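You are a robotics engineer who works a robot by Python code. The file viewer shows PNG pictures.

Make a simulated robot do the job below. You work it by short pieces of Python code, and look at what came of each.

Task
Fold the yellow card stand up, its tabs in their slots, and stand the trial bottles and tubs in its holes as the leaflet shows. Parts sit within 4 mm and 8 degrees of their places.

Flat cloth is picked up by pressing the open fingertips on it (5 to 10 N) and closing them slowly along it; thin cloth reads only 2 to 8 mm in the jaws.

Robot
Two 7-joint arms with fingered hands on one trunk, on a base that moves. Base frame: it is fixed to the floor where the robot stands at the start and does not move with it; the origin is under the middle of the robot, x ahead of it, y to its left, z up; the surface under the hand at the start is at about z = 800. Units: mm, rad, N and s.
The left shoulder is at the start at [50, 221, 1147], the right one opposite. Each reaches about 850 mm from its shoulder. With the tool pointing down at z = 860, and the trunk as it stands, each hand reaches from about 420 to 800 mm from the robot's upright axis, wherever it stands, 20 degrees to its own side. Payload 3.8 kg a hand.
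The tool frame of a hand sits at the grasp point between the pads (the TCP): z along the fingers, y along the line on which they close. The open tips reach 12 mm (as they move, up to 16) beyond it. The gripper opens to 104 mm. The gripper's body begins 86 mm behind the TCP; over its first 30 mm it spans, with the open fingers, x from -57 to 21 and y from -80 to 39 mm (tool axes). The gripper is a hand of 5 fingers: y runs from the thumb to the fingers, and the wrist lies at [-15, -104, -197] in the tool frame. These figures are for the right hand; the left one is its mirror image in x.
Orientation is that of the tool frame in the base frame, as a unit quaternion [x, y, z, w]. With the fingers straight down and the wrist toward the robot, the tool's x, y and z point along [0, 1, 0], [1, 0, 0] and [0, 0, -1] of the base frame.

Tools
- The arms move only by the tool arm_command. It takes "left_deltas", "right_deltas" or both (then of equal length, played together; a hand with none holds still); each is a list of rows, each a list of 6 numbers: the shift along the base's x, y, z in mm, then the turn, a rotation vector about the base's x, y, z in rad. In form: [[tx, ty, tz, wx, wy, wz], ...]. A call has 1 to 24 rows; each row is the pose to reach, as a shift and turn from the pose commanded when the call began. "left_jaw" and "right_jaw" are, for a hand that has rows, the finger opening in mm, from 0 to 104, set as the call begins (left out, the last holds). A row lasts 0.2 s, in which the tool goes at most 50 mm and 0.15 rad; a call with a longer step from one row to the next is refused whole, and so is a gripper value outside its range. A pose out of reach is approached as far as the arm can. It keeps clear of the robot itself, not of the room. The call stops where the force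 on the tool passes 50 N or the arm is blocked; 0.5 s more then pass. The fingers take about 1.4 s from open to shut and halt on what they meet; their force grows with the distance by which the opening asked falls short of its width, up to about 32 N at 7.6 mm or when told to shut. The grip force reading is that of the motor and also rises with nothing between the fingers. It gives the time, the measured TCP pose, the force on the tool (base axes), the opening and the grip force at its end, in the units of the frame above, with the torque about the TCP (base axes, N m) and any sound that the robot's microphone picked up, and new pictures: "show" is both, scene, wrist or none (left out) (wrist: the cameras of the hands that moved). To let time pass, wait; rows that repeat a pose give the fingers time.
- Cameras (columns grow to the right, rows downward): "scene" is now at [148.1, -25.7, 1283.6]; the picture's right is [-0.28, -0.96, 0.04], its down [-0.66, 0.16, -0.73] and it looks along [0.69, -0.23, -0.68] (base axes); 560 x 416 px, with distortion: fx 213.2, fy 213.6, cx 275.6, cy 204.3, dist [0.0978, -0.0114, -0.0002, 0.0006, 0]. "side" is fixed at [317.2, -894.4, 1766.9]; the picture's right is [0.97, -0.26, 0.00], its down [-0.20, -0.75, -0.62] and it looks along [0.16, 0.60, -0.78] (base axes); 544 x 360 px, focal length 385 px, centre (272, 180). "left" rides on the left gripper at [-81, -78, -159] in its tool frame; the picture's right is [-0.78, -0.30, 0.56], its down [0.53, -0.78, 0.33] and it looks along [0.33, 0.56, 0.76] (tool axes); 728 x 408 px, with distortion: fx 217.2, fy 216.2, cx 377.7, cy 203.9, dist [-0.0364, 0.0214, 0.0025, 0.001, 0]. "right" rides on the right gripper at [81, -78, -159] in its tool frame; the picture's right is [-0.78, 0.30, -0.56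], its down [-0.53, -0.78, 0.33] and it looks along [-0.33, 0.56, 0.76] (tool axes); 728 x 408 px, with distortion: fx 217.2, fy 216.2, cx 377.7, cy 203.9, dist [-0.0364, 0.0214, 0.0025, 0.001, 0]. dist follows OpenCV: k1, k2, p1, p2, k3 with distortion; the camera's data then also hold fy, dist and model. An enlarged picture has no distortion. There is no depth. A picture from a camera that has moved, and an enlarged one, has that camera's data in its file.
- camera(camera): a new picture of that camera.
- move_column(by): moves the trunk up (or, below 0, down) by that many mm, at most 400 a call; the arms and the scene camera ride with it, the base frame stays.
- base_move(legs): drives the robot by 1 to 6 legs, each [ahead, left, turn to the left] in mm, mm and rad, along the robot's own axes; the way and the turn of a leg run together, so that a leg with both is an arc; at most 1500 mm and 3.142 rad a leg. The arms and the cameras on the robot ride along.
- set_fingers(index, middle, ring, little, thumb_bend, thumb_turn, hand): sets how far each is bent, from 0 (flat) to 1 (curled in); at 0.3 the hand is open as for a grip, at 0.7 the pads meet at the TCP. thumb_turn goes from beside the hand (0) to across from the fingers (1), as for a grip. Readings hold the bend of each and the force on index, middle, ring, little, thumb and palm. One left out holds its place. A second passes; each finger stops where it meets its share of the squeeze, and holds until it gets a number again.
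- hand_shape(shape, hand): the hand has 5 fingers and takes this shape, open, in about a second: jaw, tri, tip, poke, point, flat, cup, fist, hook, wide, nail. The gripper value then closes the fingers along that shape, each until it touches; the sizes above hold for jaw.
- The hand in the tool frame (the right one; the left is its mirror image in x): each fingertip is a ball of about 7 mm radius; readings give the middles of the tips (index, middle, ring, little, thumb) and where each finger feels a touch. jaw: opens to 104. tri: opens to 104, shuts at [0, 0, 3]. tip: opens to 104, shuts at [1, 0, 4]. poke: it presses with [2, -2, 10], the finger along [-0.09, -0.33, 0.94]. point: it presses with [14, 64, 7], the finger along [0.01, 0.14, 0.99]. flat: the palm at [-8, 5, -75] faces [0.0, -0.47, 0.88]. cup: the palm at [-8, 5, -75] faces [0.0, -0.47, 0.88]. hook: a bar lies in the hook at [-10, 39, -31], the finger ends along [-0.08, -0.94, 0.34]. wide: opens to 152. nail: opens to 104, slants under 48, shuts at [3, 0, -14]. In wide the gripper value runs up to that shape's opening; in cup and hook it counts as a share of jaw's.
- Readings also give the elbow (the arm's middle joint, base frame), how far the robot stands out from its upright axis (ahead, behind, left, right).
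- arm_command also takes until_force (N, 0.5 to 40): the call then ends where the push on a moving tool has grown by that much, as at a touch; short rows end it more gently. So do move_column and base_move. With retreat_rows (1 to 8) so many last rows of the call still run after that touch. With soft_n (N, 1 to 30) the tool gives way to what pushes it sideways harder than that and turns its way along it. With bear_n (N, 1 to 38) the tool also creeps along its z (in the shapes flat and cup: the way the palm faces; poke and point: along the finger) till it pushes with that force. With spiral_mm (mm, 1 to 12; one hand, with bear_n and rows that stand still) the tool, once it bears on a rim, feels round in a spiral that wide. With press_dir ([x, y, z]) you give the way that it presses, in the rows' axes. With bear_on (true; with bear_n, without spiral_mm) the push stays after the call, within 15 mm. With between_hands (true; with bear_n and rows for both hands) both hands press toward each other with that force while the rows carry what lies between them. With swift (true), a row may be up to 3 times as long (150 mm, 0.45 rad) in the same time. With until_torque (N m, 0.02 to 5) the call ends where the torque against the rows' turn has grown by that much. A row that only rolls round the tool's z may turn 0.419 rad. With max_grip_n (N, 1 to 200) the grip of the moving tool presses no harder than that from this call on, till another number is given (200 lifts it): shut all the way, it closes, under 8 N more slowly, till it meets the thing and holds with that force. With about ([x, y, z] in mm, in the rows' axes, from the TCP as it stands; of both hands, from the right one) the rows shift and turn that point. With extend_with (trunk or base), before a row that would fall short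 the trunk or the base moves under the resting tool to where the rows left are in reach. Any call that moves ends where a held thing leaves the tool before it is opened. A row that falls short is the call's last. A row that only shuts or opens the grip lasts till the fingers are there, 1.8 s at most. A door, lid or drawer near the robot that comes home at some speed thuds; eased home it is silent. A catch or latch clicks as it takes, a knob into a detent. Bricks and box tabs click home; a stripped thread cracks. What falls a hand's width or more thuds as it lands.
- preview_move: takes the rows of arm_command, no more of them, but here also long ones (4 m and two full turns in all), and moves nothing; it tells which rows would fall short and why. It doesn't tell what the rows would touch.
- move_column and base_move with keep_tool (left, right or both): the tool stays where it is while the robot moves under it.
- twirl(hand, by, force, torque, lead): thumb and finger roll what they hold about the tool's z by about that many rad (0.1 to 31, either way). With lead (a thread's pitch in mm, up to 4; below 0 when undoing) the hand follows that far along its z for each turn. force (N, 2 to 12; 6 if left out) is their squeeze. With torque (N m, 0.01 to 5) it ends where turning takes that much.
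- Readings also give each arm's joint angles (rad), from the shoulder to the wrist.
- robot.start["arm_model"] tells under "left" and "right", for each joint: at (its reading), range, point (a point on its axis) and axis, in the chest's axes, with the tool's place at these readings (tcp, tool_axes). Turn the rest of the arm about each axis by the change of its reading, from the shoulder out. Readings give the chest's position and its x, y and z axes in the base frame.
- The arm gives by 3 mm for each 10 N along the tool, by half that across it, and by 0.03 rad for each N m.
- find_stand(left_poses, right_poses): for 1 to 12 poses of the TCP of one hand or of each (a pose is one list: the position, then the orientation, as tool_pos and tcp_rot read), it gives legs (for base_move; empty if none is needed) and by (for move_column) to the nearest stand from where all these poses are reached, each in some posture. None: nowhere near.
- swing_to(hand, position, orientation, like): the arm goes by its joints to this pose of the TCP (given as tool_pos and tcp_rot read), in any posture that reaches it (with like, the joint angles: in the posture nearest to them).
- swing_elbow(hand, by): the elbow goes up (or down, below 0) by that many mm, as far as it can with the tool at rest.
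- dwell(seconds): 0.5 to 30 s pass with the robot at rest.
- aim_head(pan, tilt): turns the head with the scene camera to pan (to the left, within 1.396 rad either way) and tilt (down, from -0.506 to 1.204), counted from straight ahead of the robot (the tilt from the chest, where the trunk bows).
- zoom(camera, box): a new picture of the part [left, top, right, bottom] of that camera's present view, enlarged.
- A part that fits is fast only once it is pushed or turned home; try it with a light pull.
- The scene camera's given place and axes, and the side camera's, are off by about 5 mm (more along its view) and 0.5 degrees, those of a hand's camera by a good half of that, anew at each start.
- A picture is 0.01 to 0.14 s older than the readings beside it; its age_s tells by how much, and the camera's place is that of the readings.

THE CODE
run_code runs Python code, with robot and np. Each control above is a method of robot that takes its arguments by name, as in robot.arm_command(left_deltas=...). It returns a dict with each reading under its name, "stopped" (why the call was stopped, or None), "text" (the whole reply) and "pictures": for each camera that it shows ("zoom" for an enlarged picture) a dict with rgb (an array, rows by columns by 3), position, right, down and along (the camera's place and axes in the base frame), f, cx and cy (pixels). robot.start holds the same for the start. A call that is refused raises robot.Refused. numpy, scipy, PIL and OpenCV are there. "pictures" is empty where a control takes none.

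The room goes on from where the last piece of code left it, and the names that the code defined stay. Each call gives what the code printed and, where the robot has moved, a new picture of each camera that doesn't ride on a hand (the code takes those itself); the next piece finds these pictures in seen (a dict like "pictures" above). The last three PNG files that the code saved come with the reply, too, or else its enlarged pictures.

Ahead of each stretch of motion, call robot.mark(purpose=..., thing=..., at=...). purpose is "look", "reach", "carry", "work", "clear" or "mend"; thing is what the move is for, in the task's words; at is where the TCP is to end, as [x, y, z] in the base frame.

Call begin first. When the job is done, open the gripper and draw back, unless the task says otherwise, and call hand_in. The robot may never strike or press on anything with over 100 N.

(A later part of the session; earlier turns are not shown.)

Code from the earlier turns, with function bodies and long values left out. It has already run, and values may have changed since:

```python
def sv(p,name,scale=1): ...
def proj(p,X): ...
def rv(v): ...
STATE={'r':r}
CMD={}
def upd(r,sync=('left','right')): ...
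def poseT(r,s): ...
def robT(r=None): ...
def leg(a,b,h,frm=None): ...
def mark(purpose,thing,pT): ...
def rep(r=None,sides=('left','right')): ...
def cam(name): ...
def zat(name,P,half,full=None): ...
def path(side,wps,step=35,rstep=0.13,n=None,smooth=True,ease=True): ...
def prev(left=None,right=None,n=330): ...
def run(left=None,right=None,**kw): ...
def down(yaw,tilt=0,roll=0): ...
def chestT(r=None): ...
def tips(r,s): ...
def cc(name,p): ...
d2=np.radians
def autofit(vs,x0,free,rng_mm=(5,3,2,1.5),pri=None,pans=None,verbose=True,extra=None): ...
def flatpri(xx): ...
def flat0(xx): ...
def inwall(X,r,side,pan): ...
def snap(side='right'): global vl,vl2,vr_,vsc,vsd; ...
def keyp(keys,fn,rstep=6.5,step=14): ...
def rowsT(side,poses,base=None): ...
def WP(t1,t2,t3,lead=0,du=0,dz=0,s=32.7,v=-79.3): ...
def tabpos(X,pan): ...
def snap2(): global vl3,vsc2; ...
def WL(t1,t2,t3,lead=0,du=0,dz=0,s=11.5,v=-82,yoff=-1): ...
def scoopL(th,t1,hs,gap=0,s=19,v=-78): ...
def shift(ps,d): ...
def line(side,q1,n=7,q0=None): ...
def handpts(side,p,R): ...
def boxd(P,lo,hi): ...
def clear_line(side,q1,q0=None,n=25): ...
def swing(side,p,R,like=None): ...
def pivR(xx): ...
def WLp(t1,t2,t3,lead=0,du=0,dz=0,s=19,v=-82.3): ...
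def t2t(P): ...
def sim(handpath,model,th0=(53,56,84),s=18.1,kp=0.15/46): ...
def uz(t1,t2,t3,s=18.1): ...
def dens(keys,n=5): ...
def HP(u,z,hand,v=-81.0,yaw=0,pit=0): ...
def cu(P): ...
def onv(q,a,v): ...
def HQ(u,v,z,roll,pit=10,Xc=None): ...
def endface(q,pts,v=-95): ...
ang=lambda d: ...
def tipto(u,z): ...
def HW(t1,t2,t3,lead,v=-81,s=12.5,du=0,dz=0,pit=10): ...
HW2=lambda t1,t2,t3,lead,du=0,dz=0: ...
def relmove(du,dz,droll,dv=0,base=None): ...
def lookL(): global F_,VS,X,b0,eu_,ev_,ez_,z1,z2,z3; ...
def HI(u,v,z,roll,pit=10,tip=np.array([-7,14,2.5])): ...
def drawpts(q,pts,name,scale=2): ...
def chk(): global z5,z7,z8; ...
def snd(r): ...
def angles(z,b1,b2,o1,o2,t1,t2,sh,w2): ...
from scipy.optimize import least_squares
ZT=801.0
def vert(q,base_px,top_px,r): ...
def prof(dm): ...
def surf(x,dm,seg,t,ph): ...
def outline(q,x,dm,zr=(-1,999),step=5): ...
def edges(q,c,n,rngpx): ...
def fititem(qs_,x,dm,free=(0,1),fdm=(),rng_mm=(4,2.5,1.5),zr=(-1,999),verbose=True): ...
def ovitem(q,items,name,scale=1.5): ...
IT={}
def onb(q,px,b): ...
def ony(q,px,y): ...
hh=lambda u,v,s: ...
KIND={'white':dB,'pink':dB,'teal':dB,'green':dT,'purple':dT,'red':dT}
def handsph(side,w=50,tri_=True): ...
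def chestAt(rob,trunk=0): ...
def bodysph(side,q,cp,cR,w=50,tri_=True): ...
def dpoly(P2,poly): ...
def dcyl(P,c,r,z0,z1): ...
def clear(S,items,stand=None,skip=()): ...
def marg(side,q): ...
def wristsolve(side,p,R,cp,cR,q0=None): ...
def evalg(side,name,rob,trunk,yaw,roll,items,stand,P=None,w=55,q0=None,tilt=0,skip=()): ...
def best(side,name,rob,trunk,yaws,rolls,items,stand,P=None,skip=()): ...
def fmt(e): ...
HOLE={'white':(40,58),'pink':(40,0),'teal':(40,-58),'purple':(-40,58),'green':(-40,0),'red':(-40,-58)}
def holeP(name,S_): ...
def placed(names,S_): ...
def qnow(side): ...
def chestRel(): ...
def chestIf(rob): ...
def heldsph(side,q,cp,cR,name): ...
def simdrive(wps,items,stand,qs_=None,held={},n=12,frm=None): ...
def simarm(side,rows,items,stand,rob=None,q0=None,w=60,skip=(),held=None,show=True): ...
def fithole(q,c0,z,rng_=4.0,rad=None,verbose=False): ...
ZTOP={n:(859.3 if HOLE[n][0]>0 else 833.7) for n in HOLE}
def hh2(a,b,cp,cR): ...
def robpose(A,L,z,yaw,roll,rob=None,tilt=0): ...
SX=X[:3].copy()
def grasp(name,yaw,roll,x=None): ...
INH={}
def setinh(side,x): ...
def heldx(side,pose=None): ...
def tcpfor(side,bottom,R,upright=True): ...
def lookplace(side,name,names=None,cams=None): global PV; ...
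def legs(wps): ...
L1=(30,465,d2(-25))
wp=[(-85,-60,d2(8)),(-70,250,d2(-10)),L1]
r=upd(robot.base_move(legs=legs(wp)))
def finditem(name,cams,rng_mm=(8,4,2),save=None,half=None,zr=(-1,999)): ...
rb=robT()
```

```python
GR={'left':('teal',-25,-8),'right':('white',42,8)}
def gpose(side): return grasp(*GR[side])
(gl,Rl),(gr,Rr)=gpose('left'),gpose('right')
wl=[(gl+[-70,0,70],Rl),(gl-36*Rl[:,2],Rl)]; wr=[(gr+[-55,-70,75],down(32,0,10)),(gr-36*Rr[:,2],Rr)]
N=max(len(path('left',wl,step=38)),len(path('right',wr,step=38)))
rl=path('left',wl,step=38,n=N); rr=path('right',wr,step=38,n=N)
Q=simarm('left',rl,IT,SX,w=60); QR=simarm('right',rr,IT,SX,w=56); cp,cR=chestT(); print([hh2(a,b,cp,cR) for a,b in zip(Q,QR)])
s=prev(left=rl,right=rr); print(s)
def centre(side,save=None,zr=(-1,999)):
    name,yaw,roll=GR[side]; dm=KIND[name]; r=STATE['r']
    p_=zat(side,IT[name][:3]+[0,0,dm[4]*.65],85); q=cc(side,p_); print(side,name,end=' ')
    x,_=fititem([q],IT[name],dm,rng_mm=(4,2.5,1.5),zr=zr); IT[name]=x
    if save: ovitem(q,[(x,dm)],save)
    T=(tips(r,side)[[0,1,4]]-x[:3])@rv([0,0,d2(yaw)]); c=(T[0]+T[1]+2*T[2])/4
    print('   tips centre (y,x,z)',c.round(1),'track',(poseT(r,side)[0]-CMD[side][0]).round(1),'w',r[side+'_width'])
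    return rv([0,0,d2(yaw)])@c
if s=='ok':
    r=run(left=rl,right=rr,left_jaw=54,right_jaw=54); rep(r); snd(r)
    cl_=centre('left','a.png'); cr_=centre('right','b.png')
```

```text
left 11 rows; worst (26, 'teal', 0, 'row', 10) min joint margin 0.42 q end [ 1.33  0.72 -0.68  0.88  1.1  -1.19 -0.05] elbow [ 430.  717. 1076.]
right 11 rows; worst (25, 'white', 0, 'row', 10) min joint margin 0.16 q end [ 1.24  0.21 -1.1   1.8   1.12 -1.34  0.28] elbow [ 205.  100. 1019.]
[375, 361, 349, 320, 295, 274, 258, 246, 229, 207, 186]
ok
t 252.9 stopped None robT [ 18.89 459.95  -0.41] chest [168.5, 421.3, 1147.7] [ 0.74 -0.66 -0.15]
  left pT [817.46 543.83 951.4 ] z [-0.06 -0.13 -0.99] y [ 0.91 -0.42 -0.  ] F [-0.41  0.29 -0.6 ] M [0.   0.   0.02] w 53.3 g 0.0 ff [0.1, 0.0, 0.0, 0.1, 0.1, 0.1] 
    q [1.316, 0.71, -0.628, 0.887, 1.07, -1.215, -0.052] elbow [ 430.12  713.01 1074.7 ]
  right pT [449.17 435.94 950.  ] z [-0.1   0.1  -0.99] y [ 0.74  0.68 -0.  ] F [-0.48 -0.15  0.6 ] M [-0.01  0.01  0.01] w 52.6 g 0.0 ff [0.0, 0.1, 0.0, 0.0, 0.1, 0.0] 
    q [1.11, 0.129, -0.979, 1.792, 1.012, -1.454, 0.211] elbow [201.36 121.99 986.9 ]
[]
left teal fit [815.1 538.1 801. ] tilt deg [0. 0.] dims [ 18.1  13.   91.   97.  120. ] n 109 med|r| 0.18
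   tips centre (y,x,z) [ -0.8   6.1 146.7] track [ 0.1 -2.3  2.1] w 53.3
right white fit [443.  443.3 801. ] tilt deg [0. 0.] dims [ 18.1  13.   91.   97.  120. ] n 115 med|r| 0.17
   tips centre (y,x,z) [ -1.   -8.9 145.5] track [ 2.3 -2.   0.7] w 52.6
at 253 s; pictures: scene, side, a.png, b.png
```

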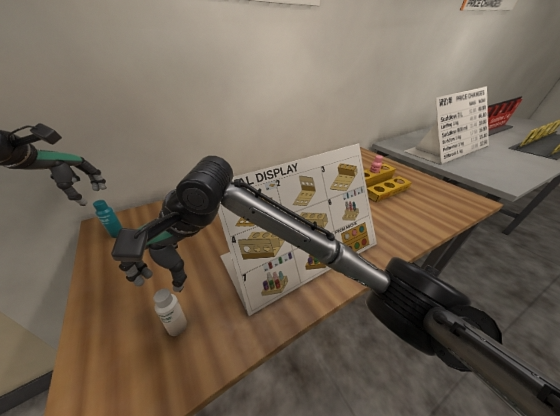

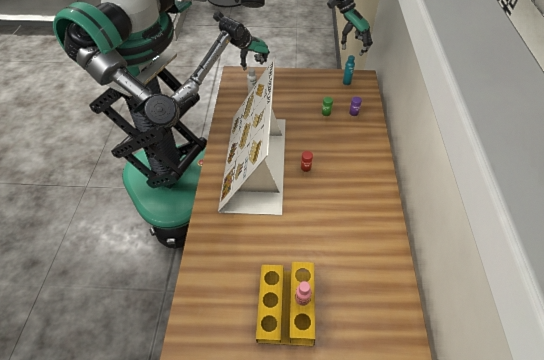

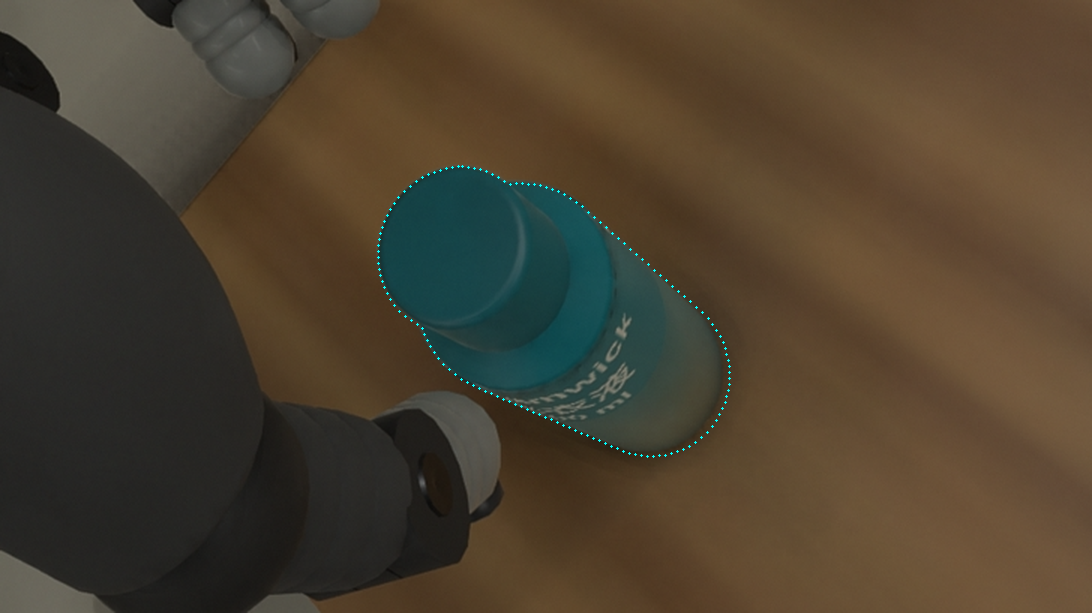

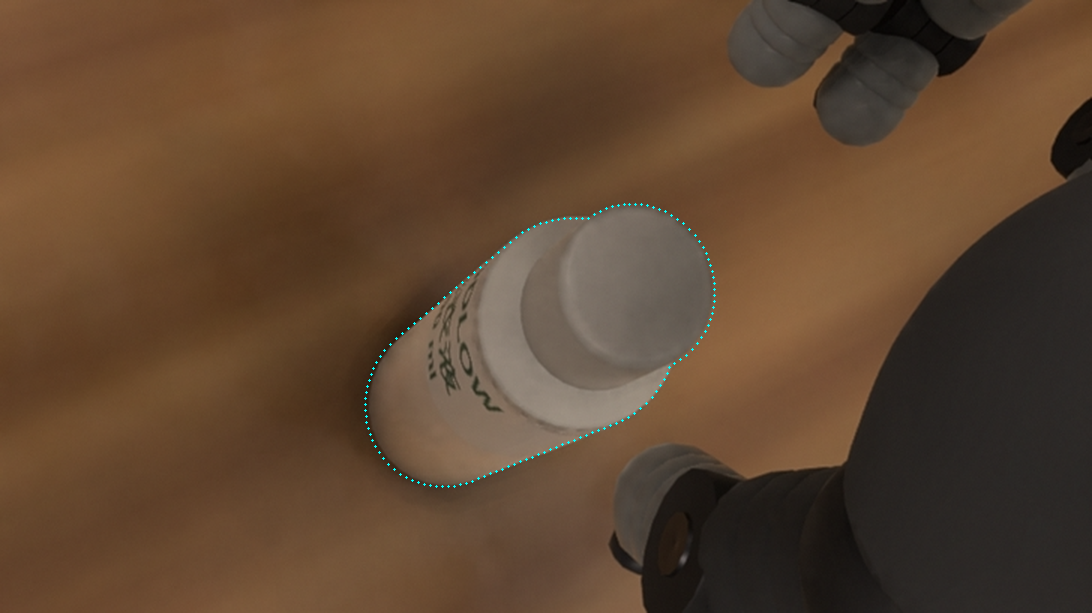

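```python
def togo(side,c,k=0.4):
    name,yaw,roll=GR[side]; H=KIND[name][4]; des=rv([0,0,d2(yaw)])@[-0.5,0,H-(11.5 if H>100 else 12)]
    p,R=CMD[side]; return (p+des-c+k*(poseT(STATE['r'],side)[0]-p),R)
rl=path('left',[togo('left',cl_)],n=3); rr=path('right',[togo('right',cr_)],n=3)
s=prev(left=rl,right=rr); print(s)
if s=='ok':
    r=run(left=rl,right=rr,left_jaw=46,right_jaw=46); print(r['stopped'],r['left_finger forces'],r['right_finger forces'])
    cl_=centre('left','a.png'); cr_=centre('right','b.png')
```

```text
ok
None [0.1, 0.1, 0.0, 0.1, 0.1, 0.0] [0.0, 0.0, 0.0, 0.0, 0.0, 0.1]
left teal fit [815.9 539.1 801. ] tilt deg [0. 0.] dims [ 18.1  13.   91.   97.  120. ] n 134 med|r| 0.29
   tips centre (y,x,z) [ -2.1  -2.7 108.5] track [-1.8 -1.6  0.8] w 44.9
right white fit [444. 445. 801.] tilt deg [0. 0.] dims [ 18.1  13.   91.   97.  120. ] n 128 med|r| 0.18
   tips centre (y,x,z) [ -2.8  -1.6 106.6] track [ 0.5 -2.  -1.6] w 46.2
at 254 s; pictures: scene, side, a.png, b.png
```

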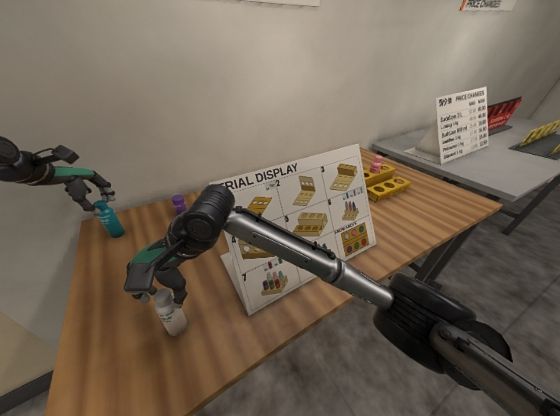

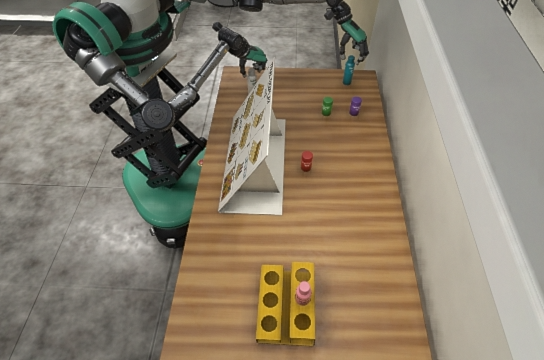

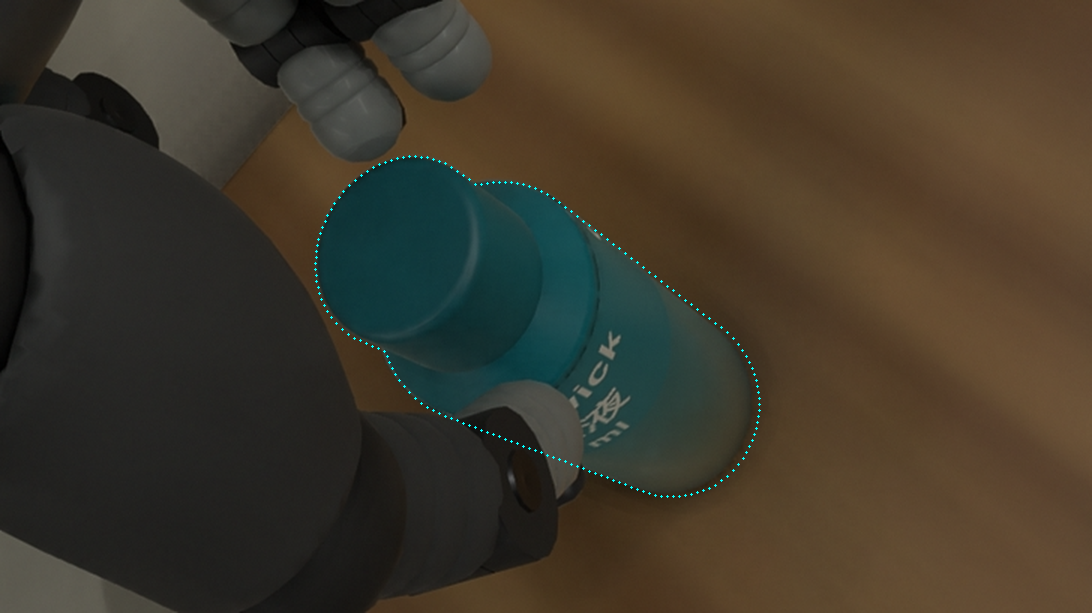

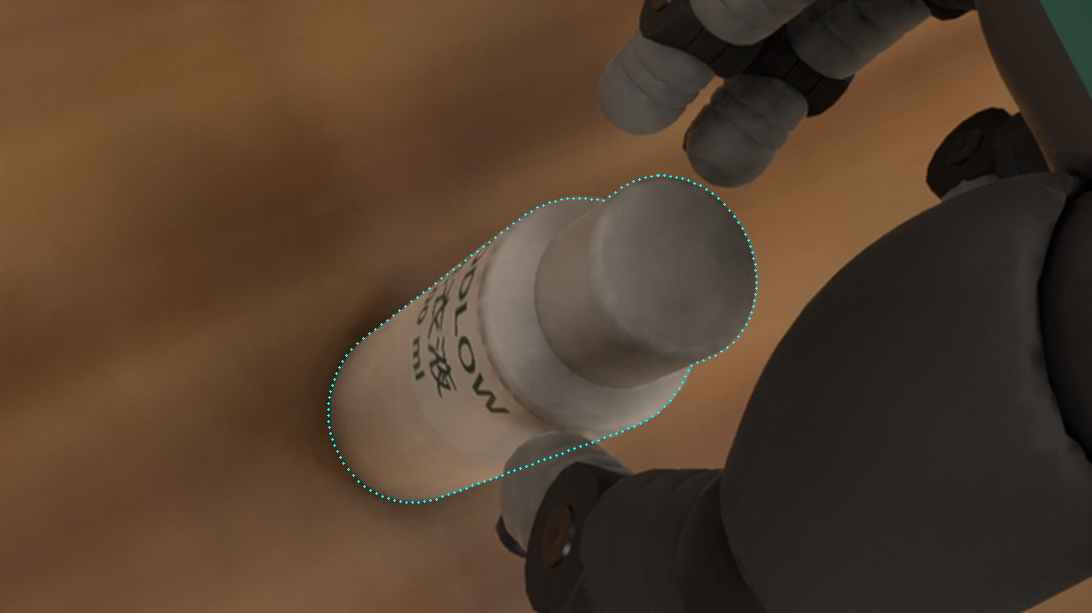

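```python
tl=togo('left',cl_,0.0); tr=togo('right',cr_,0.0)
r=run(left=[tl],right=[tr],left_jaw=39,right_jaw=39); print(r['left_finger forces'],r['right_finger forces'])
r=run(left=[tl],right=[tr],left_jaw=12,right_jaw=12,max_grip_n=12); rep(r); snd(r)
def inhand(side,save=None):
    name=GR[side][0]; dm=KIND[name]
    p_=zat(side,IT[name][:3]+[0,0,dm[4]*.65],90); p2=zat('scene',IT[name][:3]+[0,0,dm[4]*.5],47)
    qq=[cc(side,p_)]; x,_=fititem(qq,IT[name],dm,free=(0,1,3,4),rng_mm=(4,2.5,1.5))
    if save: ovitem(qq[0],[(x,dm)],save)
    setinh(side,x); return x
xl=inhand('left','a.png'); xr=inhand('right','b.png')
```

```text
[0.0, 0.0, 0.1, 0.0, 0.0, 0.0] [0.0, 0.1, 0.0, 0.0, 0.1, 0.0]
t 256.1 stopped None robT [ 18.89 459.95  -0.41] chest [168.5, 421.4, 1147.7] [ 0.74 -0.66 -0.15]
  left pT [815.53 539.41 912.4 ] z [-0.06 -0.13 -0.99] y [ 0.91 -0.42 -0.  ] F [ 0.82 -0.58  0.  ] M [ 0.03  0.04 -0.05] w 21.3 g 8.5 ff [2.2, 4.3, 0.1, 0.0, 6.4, 0.0] 
    q [1.241, 0.702, -0.625, 0.895, 1.063, -1.143, -0.051] elbow [ 425.7   713.99 1055.6 ]
  right pT [443.15 446.39 914.1 ] z [-0.09  0.11 -0.99] y [0.74 0.67 0.  ] F [-0.22  0.03  0.4 ] M [ 0.04 -0.03 -0.05] w 20.8 g 8.9 ff [1.8, 4.5, 0.0, 0.0, 6.0, 0.0] 
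    q [1.044, 0.147, -1.028, 1.806, 0.953, -1.391, 0.209] elbow [188.04 122.19 971.7 ]
[]
fit [816.2 537.3 801. ] tilt deg [-0.   0.2] dims [ 18.1  13.   91.   97.  120. ] n 122 med|r| 0.08
fit [442.8 445.2 801. ] tilt deg [-0.2  0.5] dims [ 18.1  13.   91.   97.  120. ] n 118 med|r| 0.09
at 256 s; pictures: scene, side, a.png, b.png
```

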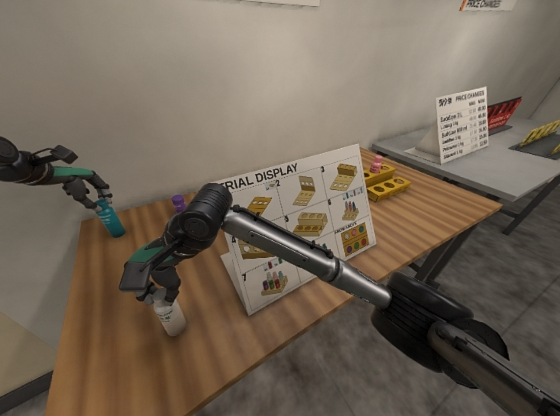

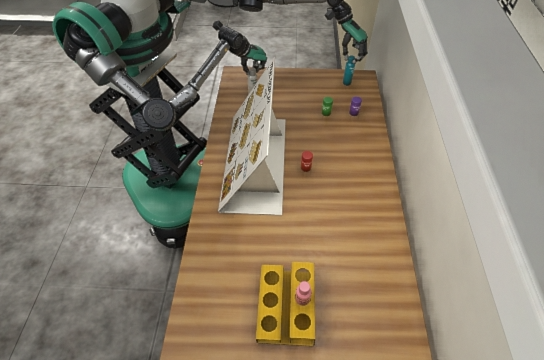

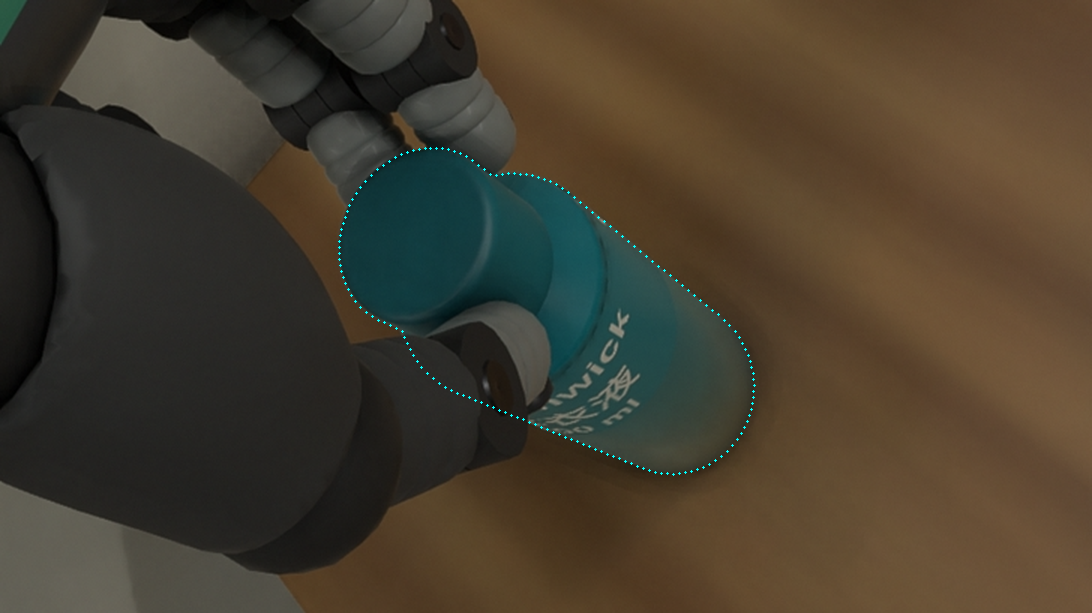

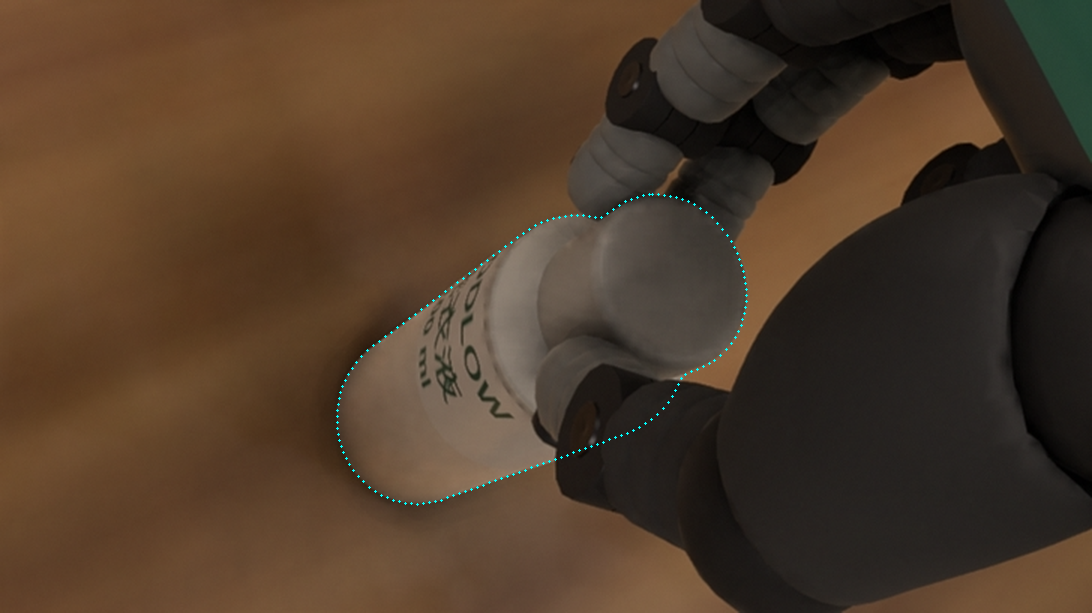

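```python
rest={k:v for k,v in IT.items() if k not in ('white','teal')}
def yawed(R,deg): return rv([0,0,d2(deg)])@R
hd=np.degrees(robT()[2])
pl,Rl=CMD['left']; pr,Rr=CMD['right']
CL=(robpose(425,190,985,0,0)[0],yawed(Rl,hd-22+25)); CR=(robpose(425,-140,985,0,0)[0],yawed(Rr,hd+22-42))
wl=[(pl+[-3,0,25],Rl),(pl+[-90,-8,68],yawed(Rl,-5)),CL]; wr=[(pr+[-3,0,25],Rr),(np.array([368,380,980.]),yawed(Rr,-12)),CR]
N=max(len(path('left',wl,step=36)),len(path('right',wr,step=36)))
rl=path('left',wl,step=36,n=N); rr=path('right',wr,step=36,n=N)
Q=simarm('left',rl[1:],rest,SX,w=25,held='teal'); QR=simarm('right',rr[1:],rest,SX,w=25,held='white'); cp,cR=chestT(); print([hh2(a,b,cp,cR) for a,b in zip(Q,QR)])
Sp=(-10,-390,0)
for wp in ([(-100,270,d2(-10)),(-110,-230,0),Sp],[(-110,280,d2(-8)),(-110,-280,0),Sp]):
    print(simdrive(wp,rest,SX,qs_={'left':Q[-1],'right':QR[-1]},held={'left':'teal','right':'white'},n=20))
print(prev(left=rl,right=rr))
```

```text
left 10 rows; worst (53, 'table', 43, 'row', 0) min joint margin 0.17 q end [ 0.79  1.32 -0.47  2.34  1.34 -1.22  0.58] elbow [ 333.  867. 1090.]
right 10 rows; worst (49, 'leaflet', 43, 'row', 5) min joint margin 0.13 q end [ 0.96  1.09 -0.64  2.35  1.18 -1.38  0.72] elbow [  -9.  -46. 1057.]
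[181, 201, 225, 222, 217, 220, 229, 230, 225, 227]
{'left': (38, 'leaflet', 43, array([ -46.84, -331.05,    0.  ])), 'right': (54, 'leaflet', 43, array([ 18.89, 459.95,  -0.41])), 'bar': 96, 'base': 52}
{'left': (49, 'leaflet', 43, array([ -46.84, -349.47,    0.  ])), 'right': (54, 'leaflet', 43, array([ 18.89, 459.95,  -0.41])), 'bar': 96, 'base': 52}
ok
at 256 s; pictures: scene, side
```

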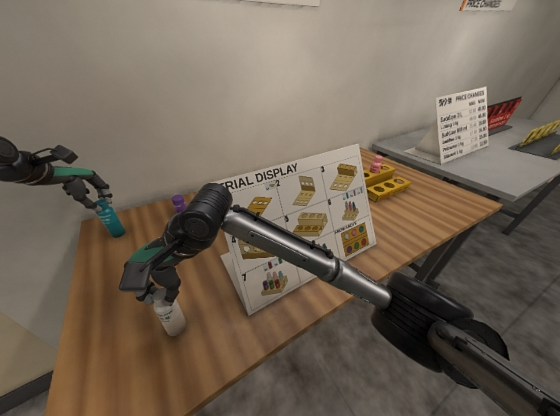

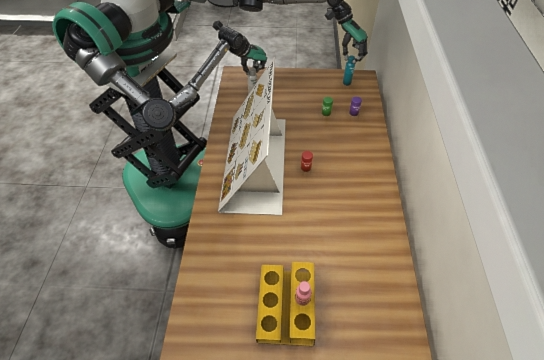

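```python
mark('carry','white and teal bottles',holeP('teal',SX)+[0,0,112])
r=run(left=rl,right=rr); rep(r); snd(r)
def recheck(side,save=None):
    name=GR[side][0]; dm=KIND[name]; xh=heldx(side)
    q=cc(side,zat(side,xh[:3]+[0,0,dm[4]*.65],90)); print(side,name,'model',xh[:3].round(1),end=' ')
    x,_=fititem([q],xh,dm,free=(0,1,3,4),rng_mm=(4,2.5,1.5)); setinh(side,x)
    if save: ovitem(q,[(x,dm)],save)
    return x
xl=recheck('left','a.png'); xr=recheck('right','b.png')
wp=[(-115,280,d2(-8)),(-115,-300,0),(-15,-395,0)]
print(simdrive(wp,rest,SX,held={'left':'teal','right':'white'},n=20))
```

```text
t 259.0 stopped None robT [ 18.86 460.04  -0.41] chest [169.4, 423.4, 1149.7] [ 0.74 -0.66 -0.15]
  left pT [484.93 464.06 985.3 ] z [-0.09 -0.1  -0.99] y [ 0.7  -0.71  0.  ] F [-0.25  0.44 -1.4 ] M [-0.01  0.06  0.02] w 19.1 g 12.0 ff [4.5, 6.1, 0.0, 0.1, 10.1, 0.1] 
    q [0.773, 1.302, -0.449, 2.349, 1.319, -1.239, 0.586] elbow [ 333.92  866.71 1088.6 ]
  right pT [353.56 162.93 984.5 ] z [ 0.    0.14 -0.99] y [ 1.   -0.02 -0.  ] F [-0.63  0.   -1.1 ] M [-0.01  0.03 -0.01] w 18.9 g 11.3 ff [3.0, 6.8, 0.0, 0.0, 9.0, 0.1] 
    q [0.73, 0.866, -0.377, 2.347, 1.059, -1.581, 0.611] elbow [ 11.12 -18.05 994.1 ]
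[]
left teal model [485.5 461.6 873.9] fit [484.6 464.5 873.9] tilt deg [0.3 0.2] dims [ 18.1  13.   91.   97.  120. ] n 117 med|r| 0.09
right white model [352.  162.4 871.4] fit [351.7 163.9 871.4] tilt deg [1.6 1.6] dims [ 18.1  13.   91.   97.  120. ] n 103 med|r| 0.11
{'left': (60, 'leaflet', 43, array([ -57.11, -355.  ,    0.  ])), 'right': (53, 'leaflet', 43, array([ 18.86, 460.04,  -0.41])), 'bar': 96, 'base': 52}
at 259 s; pictures: scene, side, a.png, b.png
```

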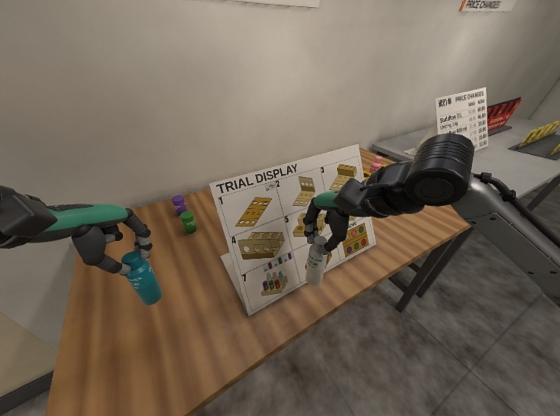

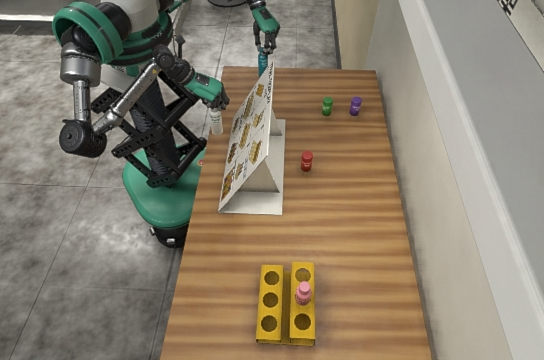

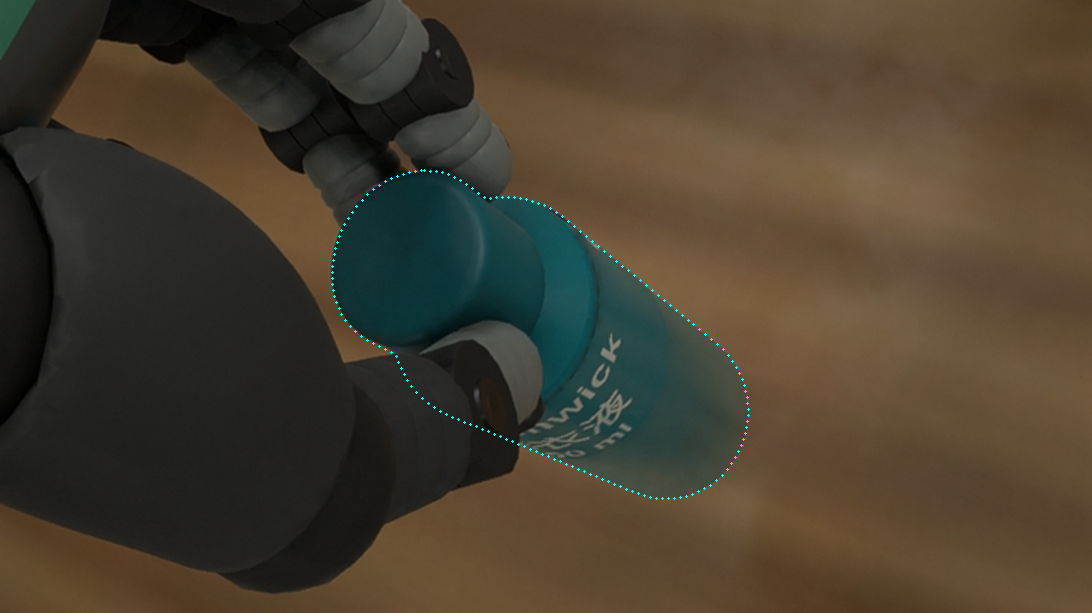

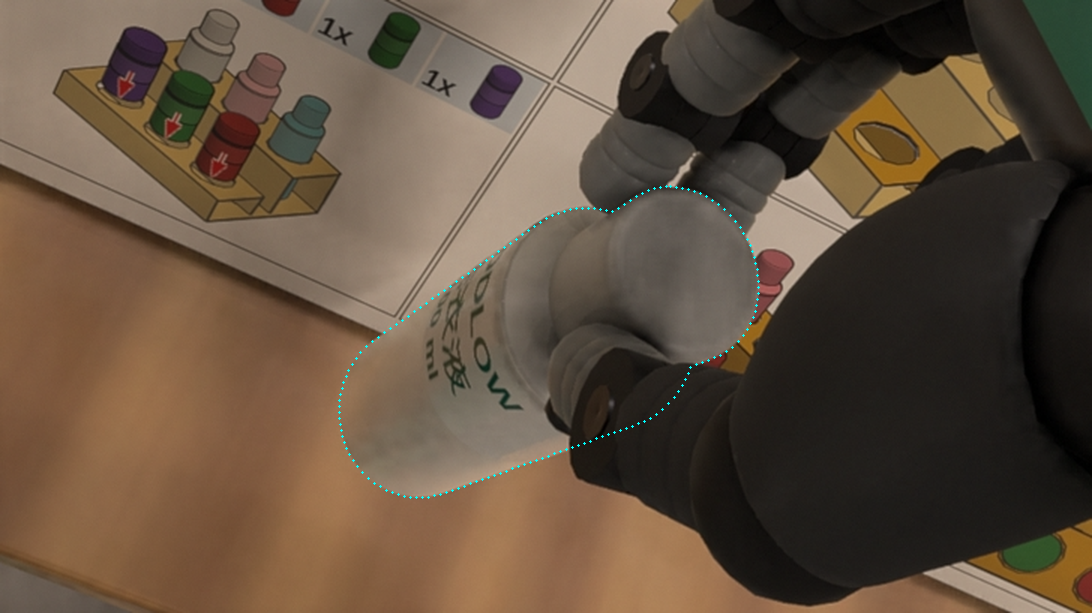

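```python
r=STATE['r']
for s_ in ('left','right'):
    b,ax=INH[s_]; print(s_,'cap centre (tool)',(b+ax*109).round(1),'tips',np.array(r[s_+'_fingertips'])[[0,1,4]].tolist(),'touch',r.get(s_+'_touch'))
xh=heldx('right'); sv(zat('scene',xh[:3]+[0,0,90],47),'a.png',1.5); sv(zat('left',xh[:3]+[0,0,90],61),'b.png',1.5)
```

```text
left cap centre (tool) [0.2 0.2 2.4] tips [[-8.7, 15.7, 3.9], [7.6, 18.1, 3.7], [0.2, -15.7, 3.1]] touch [[-6.5, 12.3, 2.6], [7.1, 13.6, 4.0], None, None, [0.1, -11.5, 2.5]]
right cap centre (tool) [-2.6  1.3  3.8] tips [[7.6, 15.0, 4.0], [-8.4, 17.8, 5.0], [0.6, -16.1, 3.6]] touch [[5.5, 9.5, 3.0], [-8.4, 12.7, 4.3], None, None, [-1.4, -10.7, 2.5]]
at 259 s; pictures: a.png, b.png
```

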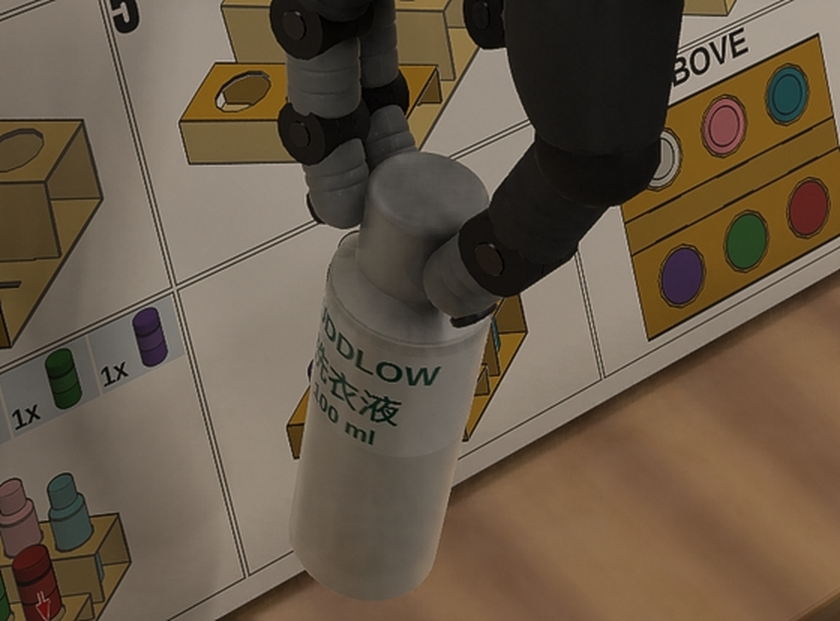

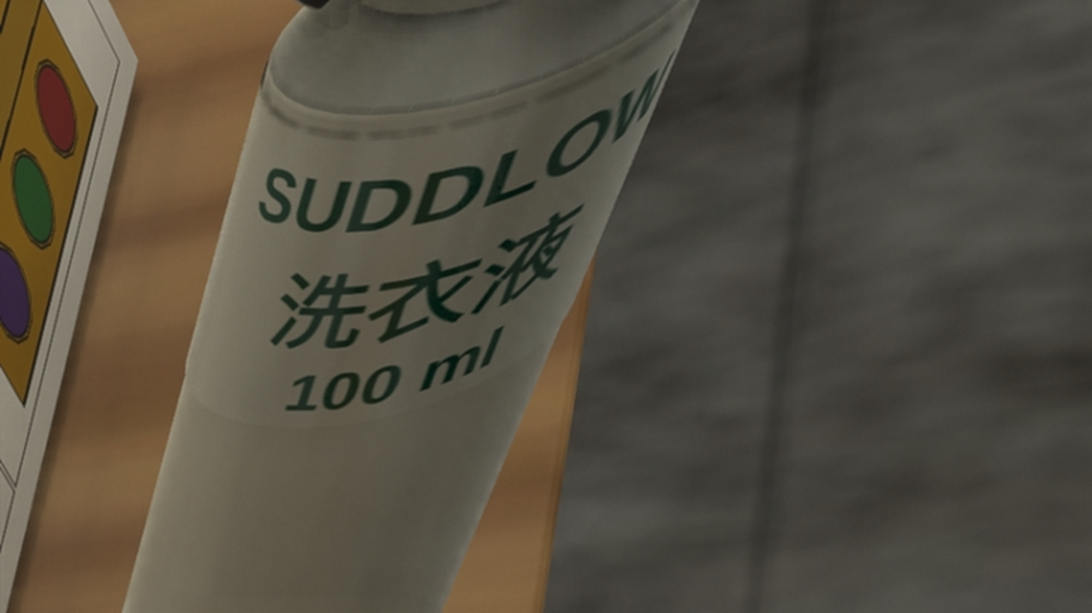

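```python
r=upd(robot.base_move(legs=legs(wp))); rep(r); snd(r)
xl=recheck('left','a.png'); xr=recheck('right','b.png')
for s_ in ('left','right'):
    b,ax=INH[s_]; print(s_,'cap centre (tool)',(b+ax*109).round(1),'tips',np.array(r[s_+'_fingertips'])[[0,1,4]].tolist())
def restand(cn='scene',names=None,verbose=True):
    global SX
    q=cc(cn,zat(cn,np.r_[SX[:2],840],55)); A=[];B=[]
    for n in names or HOLE:
        o=fithole(q,holeP(n,SX),ZTOP[n],rng_=6,rad=19.78)
        if o and o[2]>60: A.append(HOLE[n]); B.append(o[0][:2])
    A=np.array(A);B=np.array(B)
    so=least_squares(lambda p:(A@rv([0,0,d2(p[2])])[:2,:2].T+p[:2]-B).ravel(),SX); print('stand',cn,so.x.round(1),'n',len(A),'res',np.abs(so.fun).max().round(1))
    return so.x,q
SX,q=restand(names=('white','teal','purple','green','red')); sv(q,'c.png',1.5)
```

```text
t 265.6 stopped None robT [ -10.53 -374.38    0.02] chest [-113.4, -357.2, 1149.5] [ 0.95 -0.29 -0.14]
  left pT [ 410.44 -175.88  986.4 ] z [-0.04 -0.13 -0.99] y [ 0.94 -0.35  0.  ] F [-0.16  0.16 -0.6 ] M [ 0.02  0.02 -0.01] w 19.1 g 11.9 ff [4.4, 6.2, 0.1, 0.0, 9.9, 0.0] 
    q [0.771, 1.304, -0.449, 2.349, 1.321, -1.239, 0.586] elbow [ 106.48  125.34 1088.9 ]
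  right pT [ 419.15 -502.68  984.9 ] z [-0.05  0.13 -0.99] y [0.92 0.4  0.  ] F [-0.48 -0.47 -1.7 ] M [-0.03  0.    0.03] w 19.4 g 12.4 ff [2.8, 7.1, 0.0, 0.1, 9.6, 0.0] 
    q [0.735, 0.864, -0.382, 2.349, 1.054, -1.583, 0.613] elbow [ 181.8  -809.33  993.7 ]
[]
left teal model [ 409.9 -175.4  875. ] fit [ 409.6 -177.3  875. ] tilt deg [-0.   0.6] dims [ 18.1  13.   91.   97.  120. ] n 117 med|r| 0.07
right white model [ 417.6 -502.7  871.8] fit [ 419.9 -503.2  871.8] tilt deg [0.1 0.9] dims [ 18.1  13.   91.   97.  120. ] n 114 med|r| 0.09
left cap centre (tool) [-0.8  0.7  2.5] tips [[-8.7, 15.7, 3.9], [7.6, 18.1, 3.7], [0.2, -15.7, 3.1]]
right cap centre (tool) [-2.1  1.9  3.9] tips [[7.9, 14.5, 2.9], [-10.2, 17.1, 4.1], [-1.3, -17.4, 3.5]]
stand scene [ 595.9 -386.1   -0.1] n 5 res 0.8
at 266 s; pictures: scene, side, a.png, b.png, c.png
```

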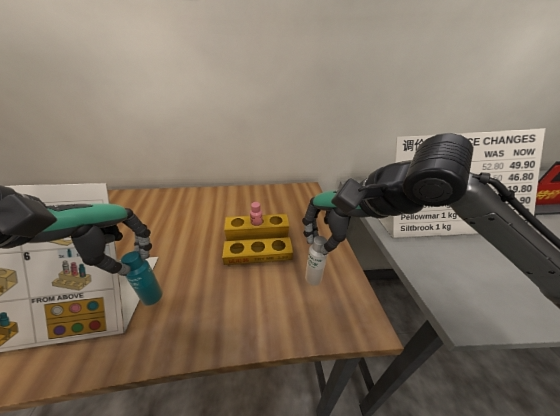

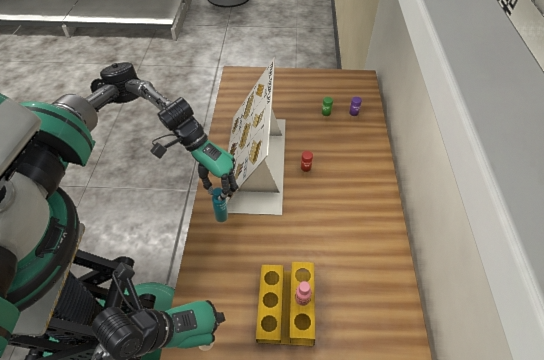

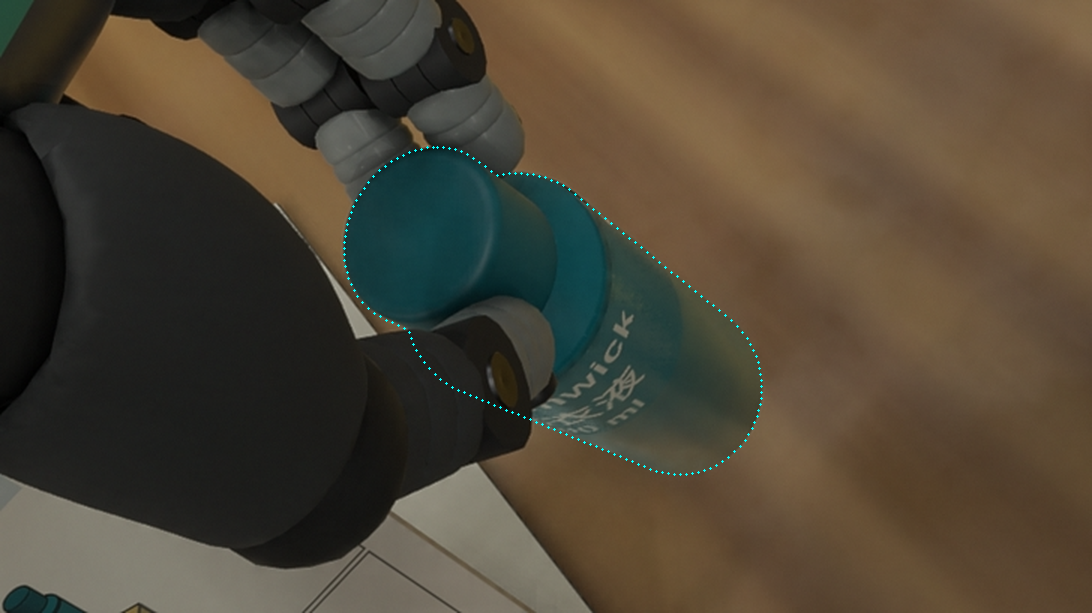

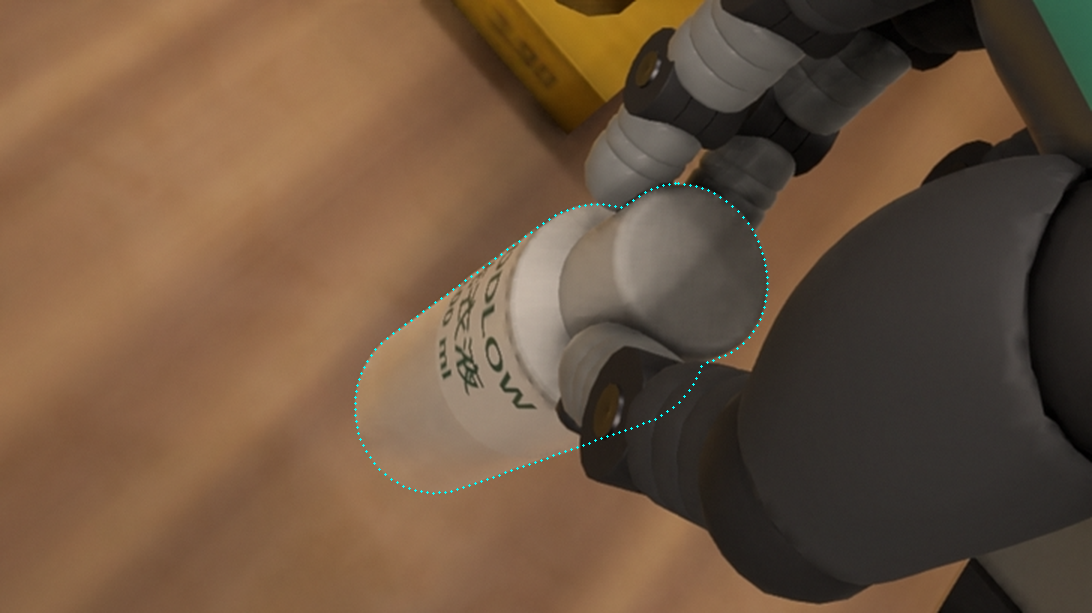

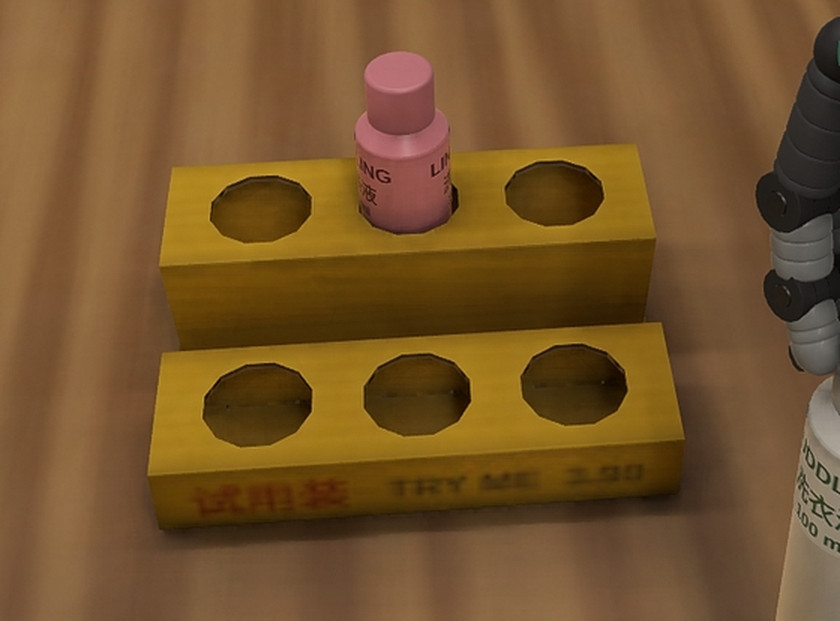

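```python
IT['pink']=np.r_[holeP('pink',SX),0,0]; rest={k:v for k,v in IT.items() if k not in ('white','teal')}
def yawof(R): return np.degrees(np.arctan2(R[1,1],R[0,1]))
def overhole(side,name,yaw,dz):
    R=CMD[side][1]; R=yawed(R,yaw-yawof(R)); return tcpfor(side,np.r_[holeP(name,SX)[:2],ZTOP[name]+dz],R)
def lookplace(side,name,names=None):
    global PV
    xh=heldx(side); dm=KIND[name]; Hc=np.r_[holeP(name,SX)[:2],ZTOP[name]]
    PV={side:zat(side,(Hc+xh[:3]+[0,0,dm[4]*.7])/2,85),'scene':zat('scene',Hc+[0,0,dm[4]*.35],48)}
    offs=[]; hs=[]
    for cn,p_ in PV.items():
        q=cc(cn,p_); ds=[]
        for n in (names or HOLE):
            o=fithole(q,holeP(n,SX),ZTOP[n],rad=19.78)
            if o and o[2]>36: ds.append((n,(o[0][:2]-holeP(n,SX)[:2]).round(1).tolist(),o[2]))
        same=[d for d in ds if ZTOP[d[0]]==ZTOP[name]] or ds
        dh=np.average([d[1] for d in same],axis=0,weights=[d[2] for d in same]) if same else None
        x,_=fititem([q],xh,dm,free=(0,1,3,4),rng_mm=(4,2.5,1.5),verbose=False)
        off=None if dh is None else x[:2]-Hc[:2]-dh
        print(cn,'holes',ds,'| foot',x[:3].round(1),'tilt',np.degrees(x[3:]).round(1),'foot-hole',None if off is None else off.round(1))
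        offs.append(off); ovitem(q,[(x,dm)],{side:'a.png','scene':'b.png'}[cn])
        if cn==side: setinh(side,x)
    print('foot above rim %.1f'%(xh[2]-Hc[2]),'track',(poseT(STATE['r'],side)[0]-CMD[side][0]).round(1))
    return offs,xh[2]-Hc[2]
tg=overhole('right','white',20,9); p,R=CMD['right']
rr=path('right',[(np.array([550,-365,990.]),tg[1]),(tg[0]+[-14,-1,4],tg[1]),tg],step=34)
Q=simarm('right',rr,rest,SX,w=25,held='white'); cp,cR=chestT(); print(min(hh2(qnow('left'),b,cp,cR) for b in Q)); s=prev(right=rr); print(s)
if s=='ok':
    mark('carry','white bottle',tg[0]-[0,0,65])
    r=run(right=rr); rep(r,('right',)); snd(r); offs,gap=lookplace('right','white',('white','teal','purple','green'))
```

```text
right 9 rows; worst (12, 'stand', 43, 'row', 8) min joint margin 0.24 q end [ 1.38  0.2  -0.95  1.26  0.83 -1.32  0.55] elbow [ 327. -623. 1064.]
124
ok
t 268.2 stopped None robT [ -10.65 -374.31    0.02] chest [-113.1, -357.7, 1149.5] [ 0.95 -0.29 -0.14]
  right pT [ 631.06 -328.36  981.3 ] z [-0.03  0.13 -0.99] y [0.94 0.34 0.02] F [-1.2   0.77 -0.7 ] M [ 0.01 -0.01 -0.01] w 19.3 g 11.7 ff [3.1, 6.4, 0.1, 0.1, 8.7, 0.1] 
    q [1.295, 0.14, -0.805, 1.274, 0.707, -1.389, 0.489] elbow [ 321.6  -605.98 1045.2 ]
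[]
right holes [] | foot [ 632.7 -327.9  868.2] tilt [0.7 0.5] foot-hole None
scene holes [('white', [-0.9, -0.6], 43), ('teal', [-0.8, -0.3], 96), ('purple', [0.8, -0.5], 48), ('green', [0.9, -0.3], 55)] | foot [ 629.1 -330.4  868.2] tilt [ 0.9 -0.4] foot-hole [-4.6 -1.8]
foot above rim 8.9 track [-1.1 -1.  -0.1]
at 268 s; pictures: scene, side, a.png, b.png
```

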